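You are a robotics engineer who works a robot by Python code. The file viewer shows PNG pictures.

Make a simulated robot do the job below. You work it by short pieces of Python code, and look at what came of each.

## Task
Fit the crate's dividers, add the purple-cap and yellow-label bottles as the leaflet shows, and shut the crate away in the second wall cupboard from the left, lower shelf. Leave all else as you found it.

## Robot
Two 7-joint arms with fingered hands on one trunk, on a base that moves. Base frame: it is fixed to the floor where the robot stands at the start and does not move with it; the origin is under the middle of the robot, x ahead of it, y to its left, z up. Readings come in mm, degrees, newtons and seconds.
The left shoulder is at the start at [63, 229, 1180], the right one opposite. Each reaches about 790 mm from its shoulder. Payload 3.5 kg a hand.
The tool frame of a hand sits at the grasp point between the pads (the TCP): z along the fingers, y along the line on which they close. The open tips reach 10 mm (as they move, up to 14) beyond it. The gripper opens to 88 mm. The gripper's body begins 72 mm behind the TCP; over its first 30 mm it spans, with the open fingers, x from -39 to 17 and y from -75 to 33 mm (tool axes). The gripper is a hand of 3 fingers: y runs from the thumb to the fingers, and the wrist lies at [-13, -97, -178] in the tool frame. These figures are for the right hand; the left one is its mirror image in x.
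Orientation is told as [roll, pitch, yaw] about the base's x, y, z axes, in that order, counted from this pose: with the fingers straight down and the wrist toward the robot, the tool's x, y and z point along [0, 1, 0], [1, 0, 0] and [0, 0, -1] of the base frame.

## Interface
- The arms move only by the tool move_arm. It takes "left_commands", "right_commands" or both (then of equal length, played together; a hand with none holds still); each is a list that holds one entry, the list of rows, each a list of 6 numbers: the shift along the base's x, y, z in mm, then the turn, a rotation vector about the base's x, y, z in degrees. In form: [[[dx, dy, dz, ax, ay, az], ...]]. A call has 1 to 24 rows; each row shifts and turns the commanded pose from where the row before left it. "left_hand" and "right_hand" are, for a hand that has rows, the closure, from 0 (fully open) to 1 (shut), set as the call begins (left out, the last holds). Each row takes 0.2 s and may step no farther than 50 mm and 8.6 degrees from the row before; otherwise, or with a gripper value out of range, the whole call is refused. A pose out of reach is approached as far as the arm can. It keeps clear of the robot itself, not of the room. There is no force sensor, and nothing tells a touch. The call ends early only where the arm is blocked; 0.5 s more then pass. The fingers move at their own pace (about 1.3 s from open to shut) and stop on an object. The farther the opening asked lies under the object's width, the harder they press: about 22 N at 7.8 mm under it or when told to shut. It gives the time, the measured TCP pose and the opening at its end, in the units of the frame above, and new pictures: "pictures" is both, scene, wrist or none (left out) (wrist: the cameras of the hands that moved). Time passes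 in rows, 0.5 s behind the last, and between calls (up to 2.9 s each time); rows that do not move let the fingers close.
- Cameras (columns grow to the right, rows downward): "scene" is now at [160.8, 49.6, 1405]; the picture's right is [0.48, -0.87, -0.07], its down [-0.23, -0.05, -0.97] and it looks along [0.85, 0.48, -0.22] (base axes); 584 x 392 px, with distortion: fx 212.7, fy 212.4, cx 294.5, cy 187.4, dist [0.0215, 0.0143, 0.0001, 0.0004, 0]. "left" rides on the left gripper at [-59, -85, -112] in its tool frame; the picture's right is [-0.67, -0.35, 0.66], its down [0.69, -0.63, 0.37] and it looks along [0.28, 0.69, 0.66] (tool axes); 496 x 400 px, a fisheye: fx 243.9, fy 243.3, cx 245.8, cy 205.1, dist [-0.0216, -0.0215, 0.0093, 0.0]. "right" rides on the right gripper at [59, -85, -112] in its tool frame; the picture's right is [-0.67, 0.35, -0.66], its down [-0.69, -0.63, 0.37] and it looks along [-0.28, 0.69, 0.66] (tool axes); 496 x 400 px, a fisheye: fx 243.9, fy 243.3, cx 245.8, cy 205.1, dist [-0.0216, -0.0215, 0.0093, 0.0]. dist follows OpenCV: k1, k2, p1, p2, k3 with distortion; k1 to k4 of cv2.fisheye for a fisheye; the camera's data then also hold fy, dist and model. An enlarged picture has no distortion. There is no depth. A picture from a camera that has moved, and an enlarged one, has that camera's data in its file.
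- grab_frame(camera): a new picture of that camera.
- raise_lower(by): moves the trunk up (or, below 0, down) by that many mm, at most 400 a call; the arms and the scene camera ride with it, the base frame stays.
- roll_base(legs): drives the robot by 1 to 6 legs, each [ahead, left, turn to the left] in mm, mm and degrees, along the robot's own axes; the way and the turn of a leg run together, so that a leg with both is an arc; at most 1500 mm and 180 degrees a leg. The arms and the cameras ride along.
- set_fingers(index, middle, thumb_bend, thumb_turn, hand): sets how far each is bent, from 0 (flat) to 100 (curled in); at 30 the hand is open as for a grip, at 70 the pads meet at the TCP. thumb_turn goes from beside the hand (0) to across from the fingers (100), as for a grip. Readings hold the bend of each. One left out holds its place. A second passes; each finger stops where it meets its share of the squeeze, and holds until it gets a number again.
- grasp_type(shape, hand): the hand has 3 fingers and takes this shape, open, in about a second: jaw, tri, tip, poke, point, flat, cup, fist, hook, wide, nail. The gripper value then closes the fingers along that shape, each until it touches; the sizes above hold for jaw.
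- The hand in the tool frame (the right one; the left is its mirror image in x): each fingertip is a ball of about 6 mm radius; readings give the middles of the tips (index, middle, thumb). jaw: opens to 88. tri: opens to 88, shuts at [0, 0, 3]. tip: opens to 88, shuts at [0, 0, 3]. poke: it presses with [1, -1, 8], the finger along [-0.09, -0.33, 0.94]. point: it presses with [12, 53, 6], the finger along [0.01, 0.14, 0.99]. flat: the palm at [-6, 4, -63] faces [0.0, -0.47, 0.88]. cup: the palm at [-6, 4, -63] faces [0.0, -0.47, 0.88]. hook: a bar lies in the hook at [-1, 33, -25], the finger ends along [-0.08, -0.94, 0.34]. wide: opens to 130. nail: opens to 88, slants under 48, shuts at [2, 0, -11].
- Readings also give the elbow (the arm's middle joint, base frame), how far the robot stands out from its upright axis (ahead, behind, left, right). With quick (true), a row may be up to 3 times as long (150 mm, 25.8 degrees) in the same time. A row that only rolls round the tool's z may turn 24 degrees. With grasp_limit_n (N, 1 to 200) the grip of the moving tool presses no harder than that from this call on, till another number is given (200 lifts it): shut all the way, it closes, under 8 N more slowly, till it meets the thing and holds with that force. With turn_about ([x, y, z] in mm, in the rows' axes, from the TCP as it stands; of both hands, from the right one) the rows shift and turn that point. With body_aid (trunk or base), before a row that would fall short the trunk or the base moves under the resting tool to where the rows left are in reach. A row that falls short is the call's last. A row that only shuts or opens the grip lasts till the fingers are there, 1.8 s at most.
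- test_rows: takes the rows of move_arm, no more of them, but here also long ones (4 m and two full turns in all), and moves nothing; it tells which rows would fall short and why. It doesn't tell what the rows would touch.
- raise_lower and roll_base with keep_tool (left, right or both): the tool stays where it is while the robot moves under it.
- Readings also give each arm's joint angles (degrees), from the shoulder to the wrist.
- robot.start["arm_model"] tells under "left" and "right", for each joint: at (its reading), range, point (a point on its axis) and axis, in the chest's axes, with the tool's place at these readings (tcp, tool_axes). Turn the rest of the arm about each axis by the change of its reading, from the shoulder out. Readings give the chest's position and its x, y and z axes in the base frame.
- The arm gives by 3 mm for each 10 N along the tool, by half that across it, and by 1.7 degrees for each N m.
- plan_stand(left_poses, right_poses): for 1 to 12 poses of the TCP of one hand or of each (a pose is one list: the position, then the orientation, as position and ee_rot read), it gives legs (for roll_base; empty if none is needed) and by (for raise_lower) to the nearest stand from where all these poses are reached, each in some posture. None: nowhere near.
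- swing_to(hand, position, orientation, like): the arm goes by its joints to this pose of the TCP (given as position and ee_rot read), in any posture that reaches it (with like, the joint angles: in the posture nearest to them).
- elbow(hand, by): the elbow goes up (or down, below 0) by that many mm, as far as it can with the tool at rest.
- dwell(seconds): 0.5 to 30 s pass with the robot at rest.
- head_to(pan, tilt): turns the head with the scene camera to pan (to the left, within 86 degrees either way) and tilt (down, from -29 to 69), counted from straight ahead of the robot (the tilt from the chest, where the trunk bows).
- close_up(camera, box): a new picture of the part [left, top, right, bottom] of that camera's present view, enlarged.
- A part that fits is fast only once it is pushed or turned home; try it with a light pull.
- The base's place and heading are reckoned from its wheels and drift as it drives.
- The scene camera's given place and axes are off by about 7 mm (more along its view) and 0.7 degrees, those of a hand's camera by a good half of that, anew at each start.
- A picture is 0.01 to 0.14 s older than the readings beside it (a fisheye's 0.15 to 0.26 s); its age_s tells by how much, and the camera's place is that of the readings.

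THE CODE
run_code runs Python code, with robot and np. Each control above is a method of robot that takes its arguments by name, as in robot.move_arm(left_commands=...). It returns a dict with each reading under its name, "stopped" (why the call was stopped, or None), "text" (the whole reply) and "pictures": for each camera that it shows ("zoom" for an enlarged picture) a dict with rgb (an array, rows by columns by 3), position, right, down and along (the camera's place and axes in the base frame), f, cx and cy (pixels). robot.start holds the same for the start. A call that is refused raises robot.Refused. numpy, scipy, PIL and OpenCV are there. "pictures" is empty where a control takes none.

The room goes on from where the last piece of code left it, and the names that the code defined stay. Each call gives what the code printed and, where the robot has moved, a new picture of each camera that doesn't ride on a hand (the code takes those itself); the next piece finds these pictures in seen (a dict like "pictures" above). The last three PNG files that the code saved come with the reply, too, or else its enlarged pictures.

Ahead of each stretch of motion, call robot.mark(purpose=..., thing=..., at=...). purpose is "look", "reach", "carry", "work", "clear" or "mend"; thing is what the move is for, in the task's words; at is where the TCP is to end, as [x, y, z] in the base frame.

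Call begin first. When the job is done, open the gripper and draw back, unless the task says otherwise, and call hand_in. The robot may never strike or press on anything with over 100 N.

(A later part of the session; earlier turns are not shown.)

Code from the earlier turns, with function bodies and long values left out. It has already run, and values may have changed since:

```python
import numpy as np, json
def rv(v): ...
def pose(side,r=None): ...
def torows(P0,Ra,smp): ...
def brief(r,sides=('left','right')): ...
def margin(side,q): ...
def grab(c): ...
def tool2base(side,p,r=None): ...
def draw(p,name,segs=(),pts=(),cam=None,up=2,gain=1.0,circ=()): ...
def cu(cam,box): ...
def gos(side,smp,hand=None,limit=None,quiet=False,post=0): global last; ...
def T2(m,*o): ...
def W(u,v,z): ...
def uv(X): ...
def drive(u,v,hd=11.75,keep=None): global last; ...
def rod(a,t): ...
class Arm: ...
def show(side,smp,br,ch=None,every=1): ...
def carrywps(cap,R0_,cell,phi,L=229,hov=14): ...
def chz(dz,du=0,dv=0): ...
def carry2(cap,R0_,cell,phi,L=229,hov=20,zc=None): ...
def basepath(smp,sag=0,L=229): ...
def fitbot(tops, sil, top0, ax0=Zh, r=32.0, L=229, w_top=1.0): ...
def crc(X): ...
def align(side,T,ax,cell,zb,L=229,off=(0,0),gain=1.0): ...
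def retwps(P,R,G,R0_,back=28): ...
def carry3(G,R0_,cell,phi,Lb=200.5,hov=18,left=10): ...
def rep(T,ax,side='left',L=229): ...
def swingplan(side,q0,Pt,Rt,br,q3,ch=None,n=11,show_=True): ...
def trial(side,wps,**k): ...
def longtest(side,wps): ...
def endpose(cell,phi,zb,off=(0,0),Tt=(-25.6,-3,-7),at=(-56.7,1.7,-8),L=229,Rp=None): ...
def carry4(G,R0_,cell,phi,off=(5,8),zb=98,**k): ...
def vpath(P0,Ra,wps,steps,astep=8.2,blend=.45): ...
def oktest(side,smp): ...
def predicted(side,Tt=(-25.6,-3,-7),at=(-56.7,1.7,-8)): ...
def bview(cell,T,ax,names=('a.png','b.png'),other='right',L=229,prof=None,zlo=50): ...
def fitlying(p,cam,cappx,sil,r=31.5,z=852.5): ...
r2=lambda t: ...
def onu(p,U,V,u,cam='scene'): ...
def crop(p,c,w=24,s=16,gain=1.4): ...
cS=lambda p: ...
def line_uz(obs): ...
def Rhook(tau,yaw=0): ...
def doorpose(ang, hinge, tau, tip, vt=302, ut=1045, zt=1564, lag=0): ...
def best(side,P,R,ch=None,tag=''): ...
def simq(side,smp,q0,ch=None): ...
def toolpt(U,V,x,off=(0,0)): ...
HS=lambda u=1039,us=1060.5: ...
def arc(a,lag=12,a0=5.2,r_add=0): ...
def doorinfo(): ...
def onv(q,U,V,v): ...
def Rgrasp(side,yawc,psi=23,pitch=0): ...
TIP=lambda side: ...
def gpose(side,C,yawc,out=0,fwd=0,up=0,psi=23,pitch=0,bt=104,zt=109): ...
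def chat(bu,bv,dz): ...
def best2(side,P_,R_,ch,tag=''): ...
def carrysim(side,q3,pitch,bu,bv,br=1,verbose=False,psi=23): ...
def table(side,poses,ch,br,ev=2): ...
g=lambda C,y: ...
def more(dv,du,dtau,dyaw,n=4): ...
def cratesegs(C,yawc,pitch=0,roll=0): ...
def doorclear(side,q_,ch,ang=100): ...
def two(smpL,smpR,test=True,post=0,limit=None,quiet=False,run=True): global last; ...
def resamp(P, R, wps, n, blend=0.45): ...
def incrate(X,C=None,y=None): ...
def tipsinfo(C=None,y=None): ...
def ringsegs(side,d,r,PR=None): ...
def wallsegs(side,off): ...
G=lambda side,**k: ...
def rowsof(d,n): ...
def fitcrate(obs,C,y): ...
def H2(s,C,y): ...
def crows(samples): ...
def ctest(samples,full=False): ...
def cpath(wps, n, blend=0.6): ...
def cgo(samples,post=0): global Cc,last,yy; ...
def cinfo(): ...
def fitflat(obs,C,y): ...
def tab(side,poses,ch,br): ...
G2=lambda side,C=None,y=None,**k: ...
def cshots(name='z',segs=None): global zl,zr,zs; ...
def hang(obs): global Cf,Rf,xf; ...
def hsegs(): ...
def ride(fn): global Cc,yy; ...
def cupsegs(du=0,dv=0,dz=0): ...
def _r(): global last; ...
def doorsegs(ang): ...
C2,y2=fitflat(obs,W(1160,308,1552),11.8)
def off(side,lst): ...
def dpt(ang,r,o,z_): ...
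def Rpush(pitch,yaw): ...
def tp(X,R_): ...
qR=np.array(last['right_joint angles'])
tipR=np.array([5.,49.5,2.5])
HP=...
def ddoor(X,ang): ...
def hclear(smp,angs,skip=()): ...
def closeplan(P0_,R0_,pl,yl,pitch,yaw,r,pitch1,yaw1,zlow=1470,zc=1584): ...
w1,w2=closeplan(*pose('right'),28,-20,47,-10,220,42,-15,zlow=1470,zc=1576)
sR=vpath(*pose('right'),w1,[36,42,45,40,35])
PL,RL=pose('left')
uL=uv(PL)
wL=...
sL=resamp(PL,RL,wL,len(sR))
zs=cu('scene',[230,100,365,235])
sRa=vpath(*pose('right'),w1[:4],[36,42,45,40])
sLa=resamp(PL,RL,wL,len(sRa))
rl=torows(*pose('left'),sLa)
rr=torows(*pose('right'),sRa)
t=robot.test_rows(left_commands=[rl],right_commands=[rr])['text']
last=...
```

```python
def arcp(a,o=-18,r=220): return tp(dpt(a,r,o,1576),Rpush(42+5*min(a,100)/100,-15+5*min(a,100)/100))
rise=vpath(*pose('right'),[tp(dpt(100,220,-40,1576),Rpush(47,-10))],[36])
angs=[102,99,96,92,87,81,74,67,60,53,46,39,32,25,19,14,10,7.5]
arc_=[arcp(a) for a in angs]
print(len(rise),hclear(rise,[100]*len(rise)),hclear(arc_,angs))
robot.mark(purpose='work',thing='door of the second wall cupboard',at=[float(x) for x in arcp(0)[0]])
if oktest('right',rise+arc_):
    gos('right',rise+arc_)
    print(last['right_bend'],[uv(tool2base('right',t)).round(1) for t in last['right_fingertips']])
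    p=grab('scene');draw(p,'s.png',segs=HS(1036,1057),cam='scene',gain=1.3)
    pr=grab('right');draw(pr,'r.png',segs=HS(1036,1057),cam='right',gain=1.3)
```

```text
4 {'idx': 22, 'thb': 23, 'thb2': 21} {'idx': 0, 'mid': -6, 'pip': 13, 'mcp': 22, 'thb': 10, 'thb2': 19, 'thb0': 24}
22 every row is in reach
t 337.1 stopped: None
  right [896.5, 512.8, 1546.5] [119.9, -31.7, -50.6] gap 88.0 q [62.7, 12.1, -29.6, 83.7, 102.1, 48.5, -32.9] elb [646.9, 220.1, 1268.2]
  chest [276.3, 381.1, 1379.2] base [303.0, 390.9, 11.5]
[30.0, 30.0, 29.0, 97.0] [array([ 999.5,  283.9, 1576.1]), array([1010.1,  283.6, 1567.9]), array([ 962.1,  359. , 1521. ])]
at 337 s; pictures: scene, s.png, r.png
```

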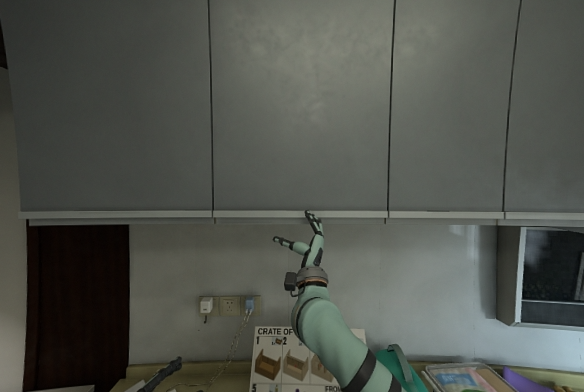

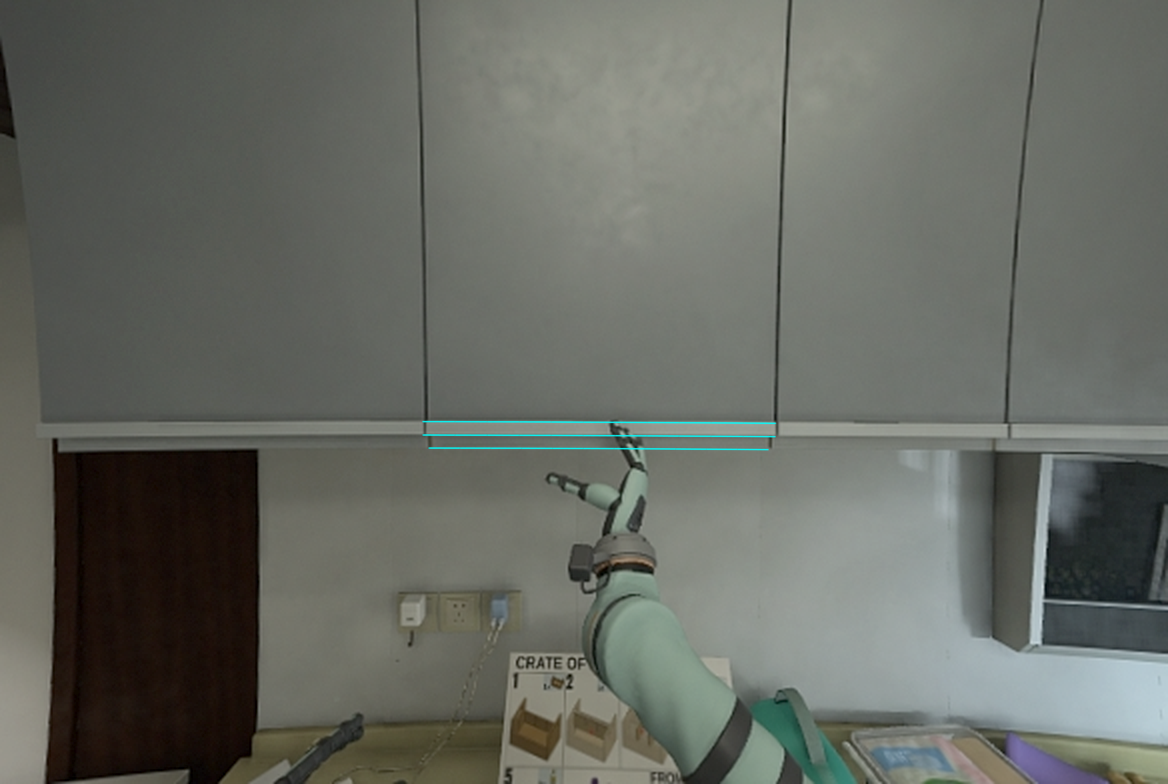

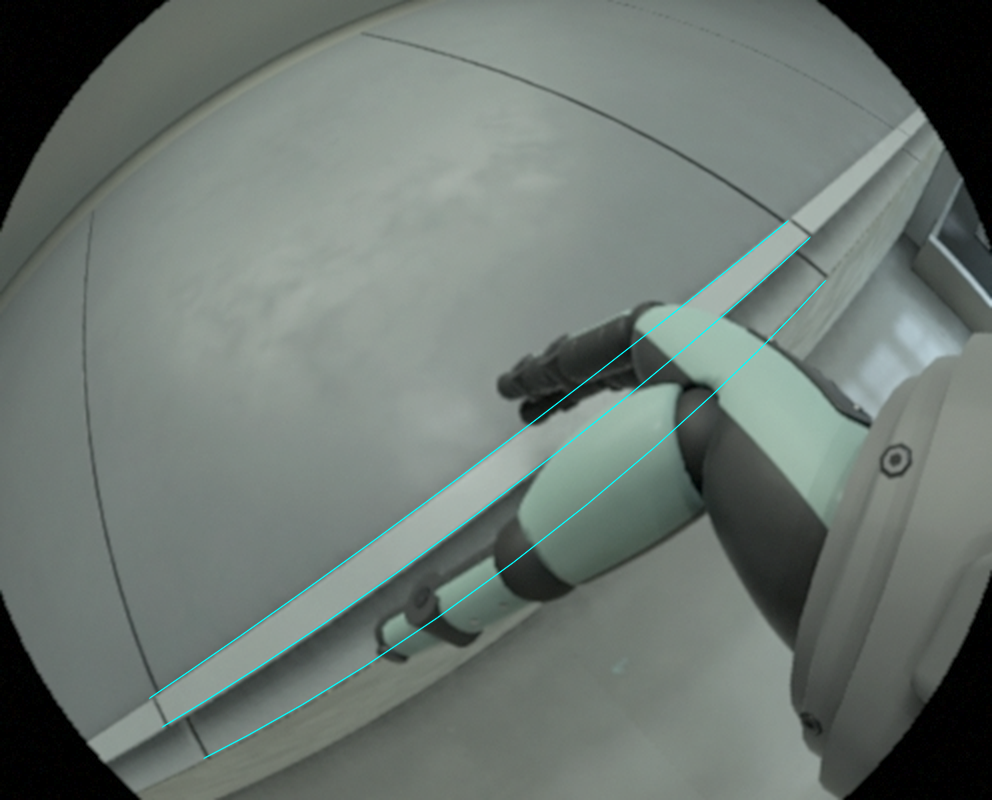

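```python
zr=cu('right',[40,310,140,400]);draw(zr,'r.png',gain=1.3)
P_,R_=pose('right')
wp=[(P_+W(-45,-25,-50),R_),(W(860,130,1290),Rpush(10,-12))]
smp=vpath(P_,R_,wp,[35,45])
robot.mark(purpose='clear',thing='door of the second wall cupboard',at=[float(x) for x in wp[-1][0]])
if oktest('right',smp): gos('right',smp)
z=cu('scene',[180,185,420,240]);draw(z,'z.png',gain=1.3)
pl=grab('left');draw(pl,'l.png',gain=1.2)
```

```text
10 every row is in reach
t 340.3 stopped: None
  right [817.3, 302.3, 1291.1] [96.3, -7.9, -39.7] gap 88.0 q [13.8, 40.7, -27.6, 128.6, 128.1, 57.1, -39.0] elb [492.6, -5.8, 1155.4]
  chest [275.4, 380.4, 1379.2] base [303.0, 390.9, 11.5]
at 340 s; pictures: scene, r.png, z.png, l.png
```

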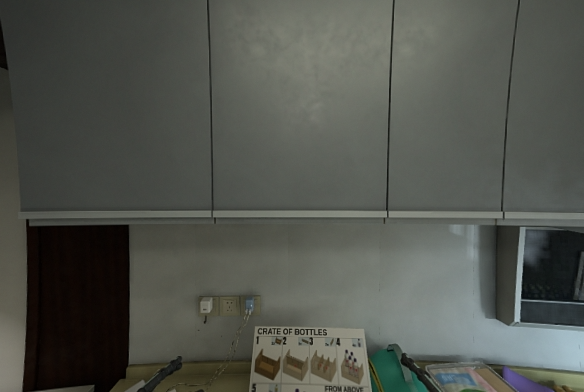

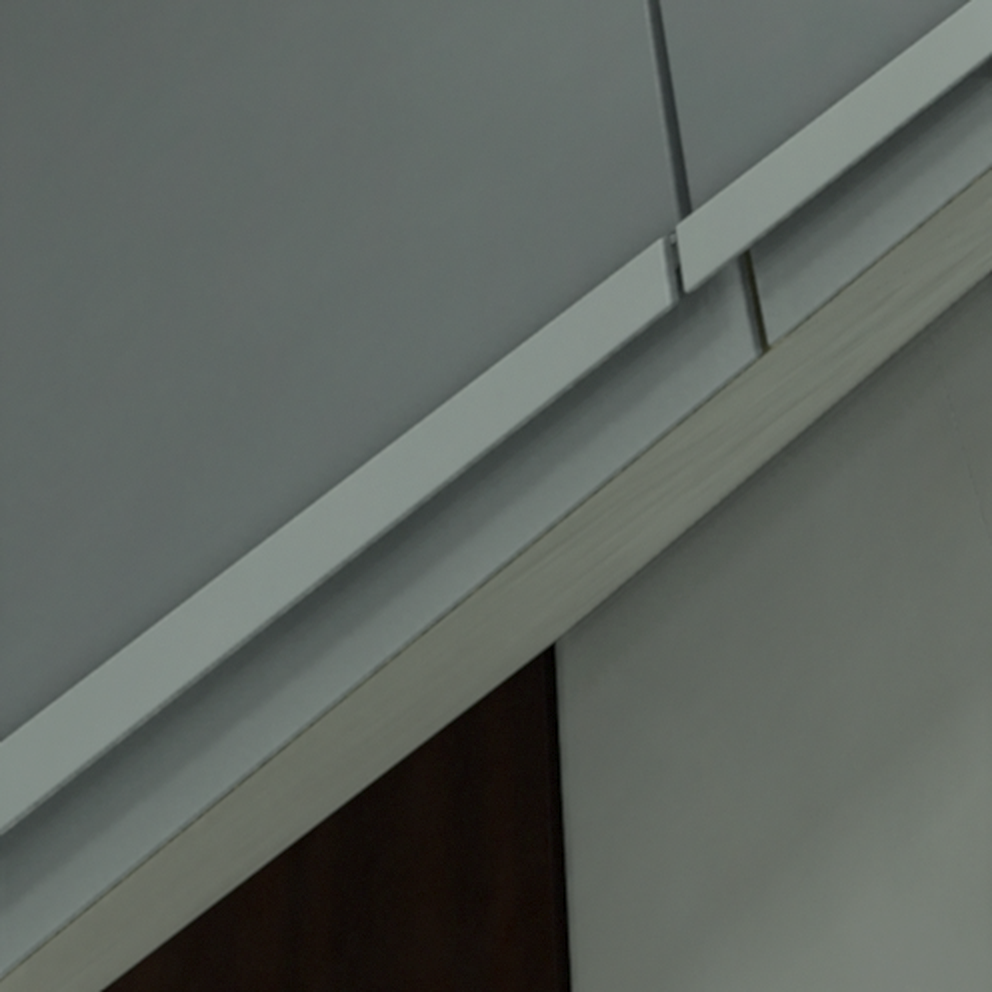

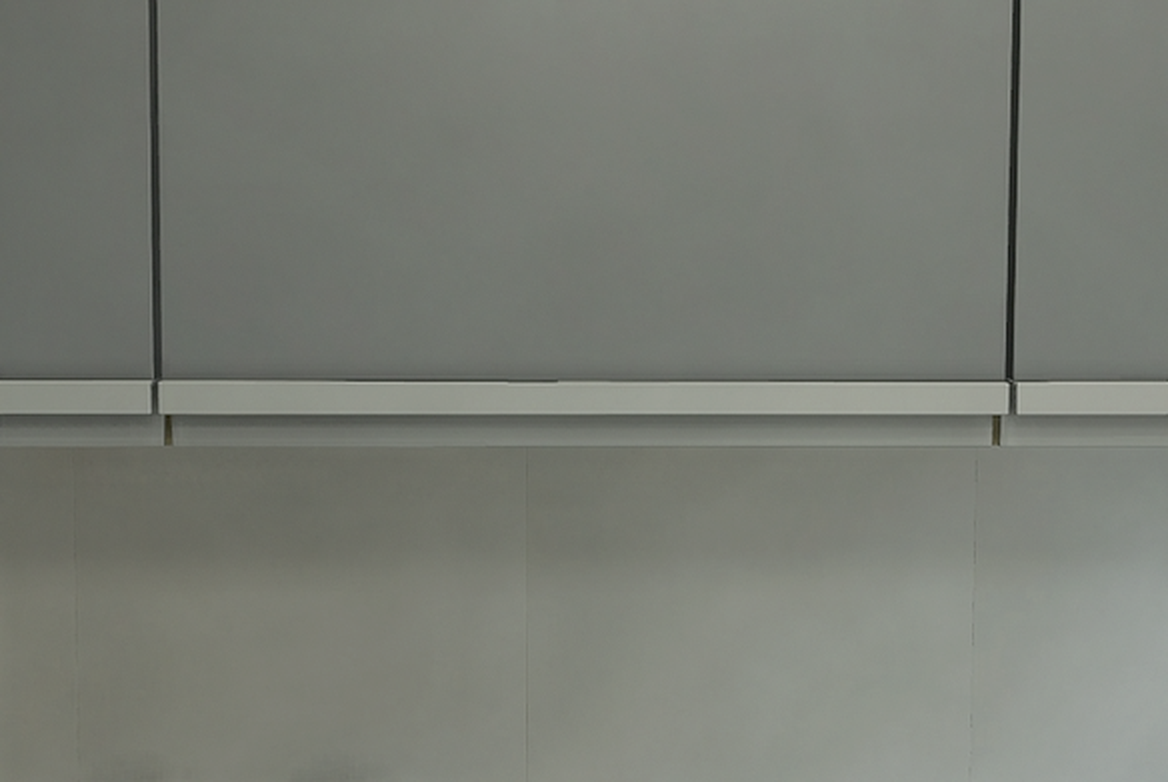

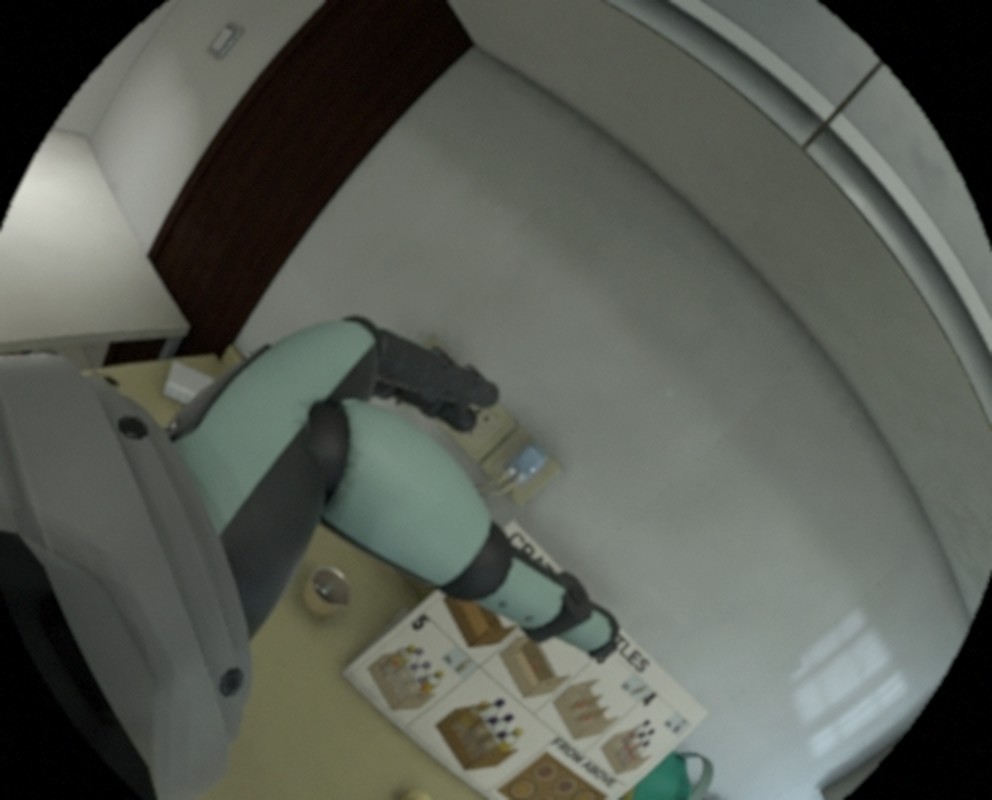

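Request:
hand_in()

```text
Handed in.
```

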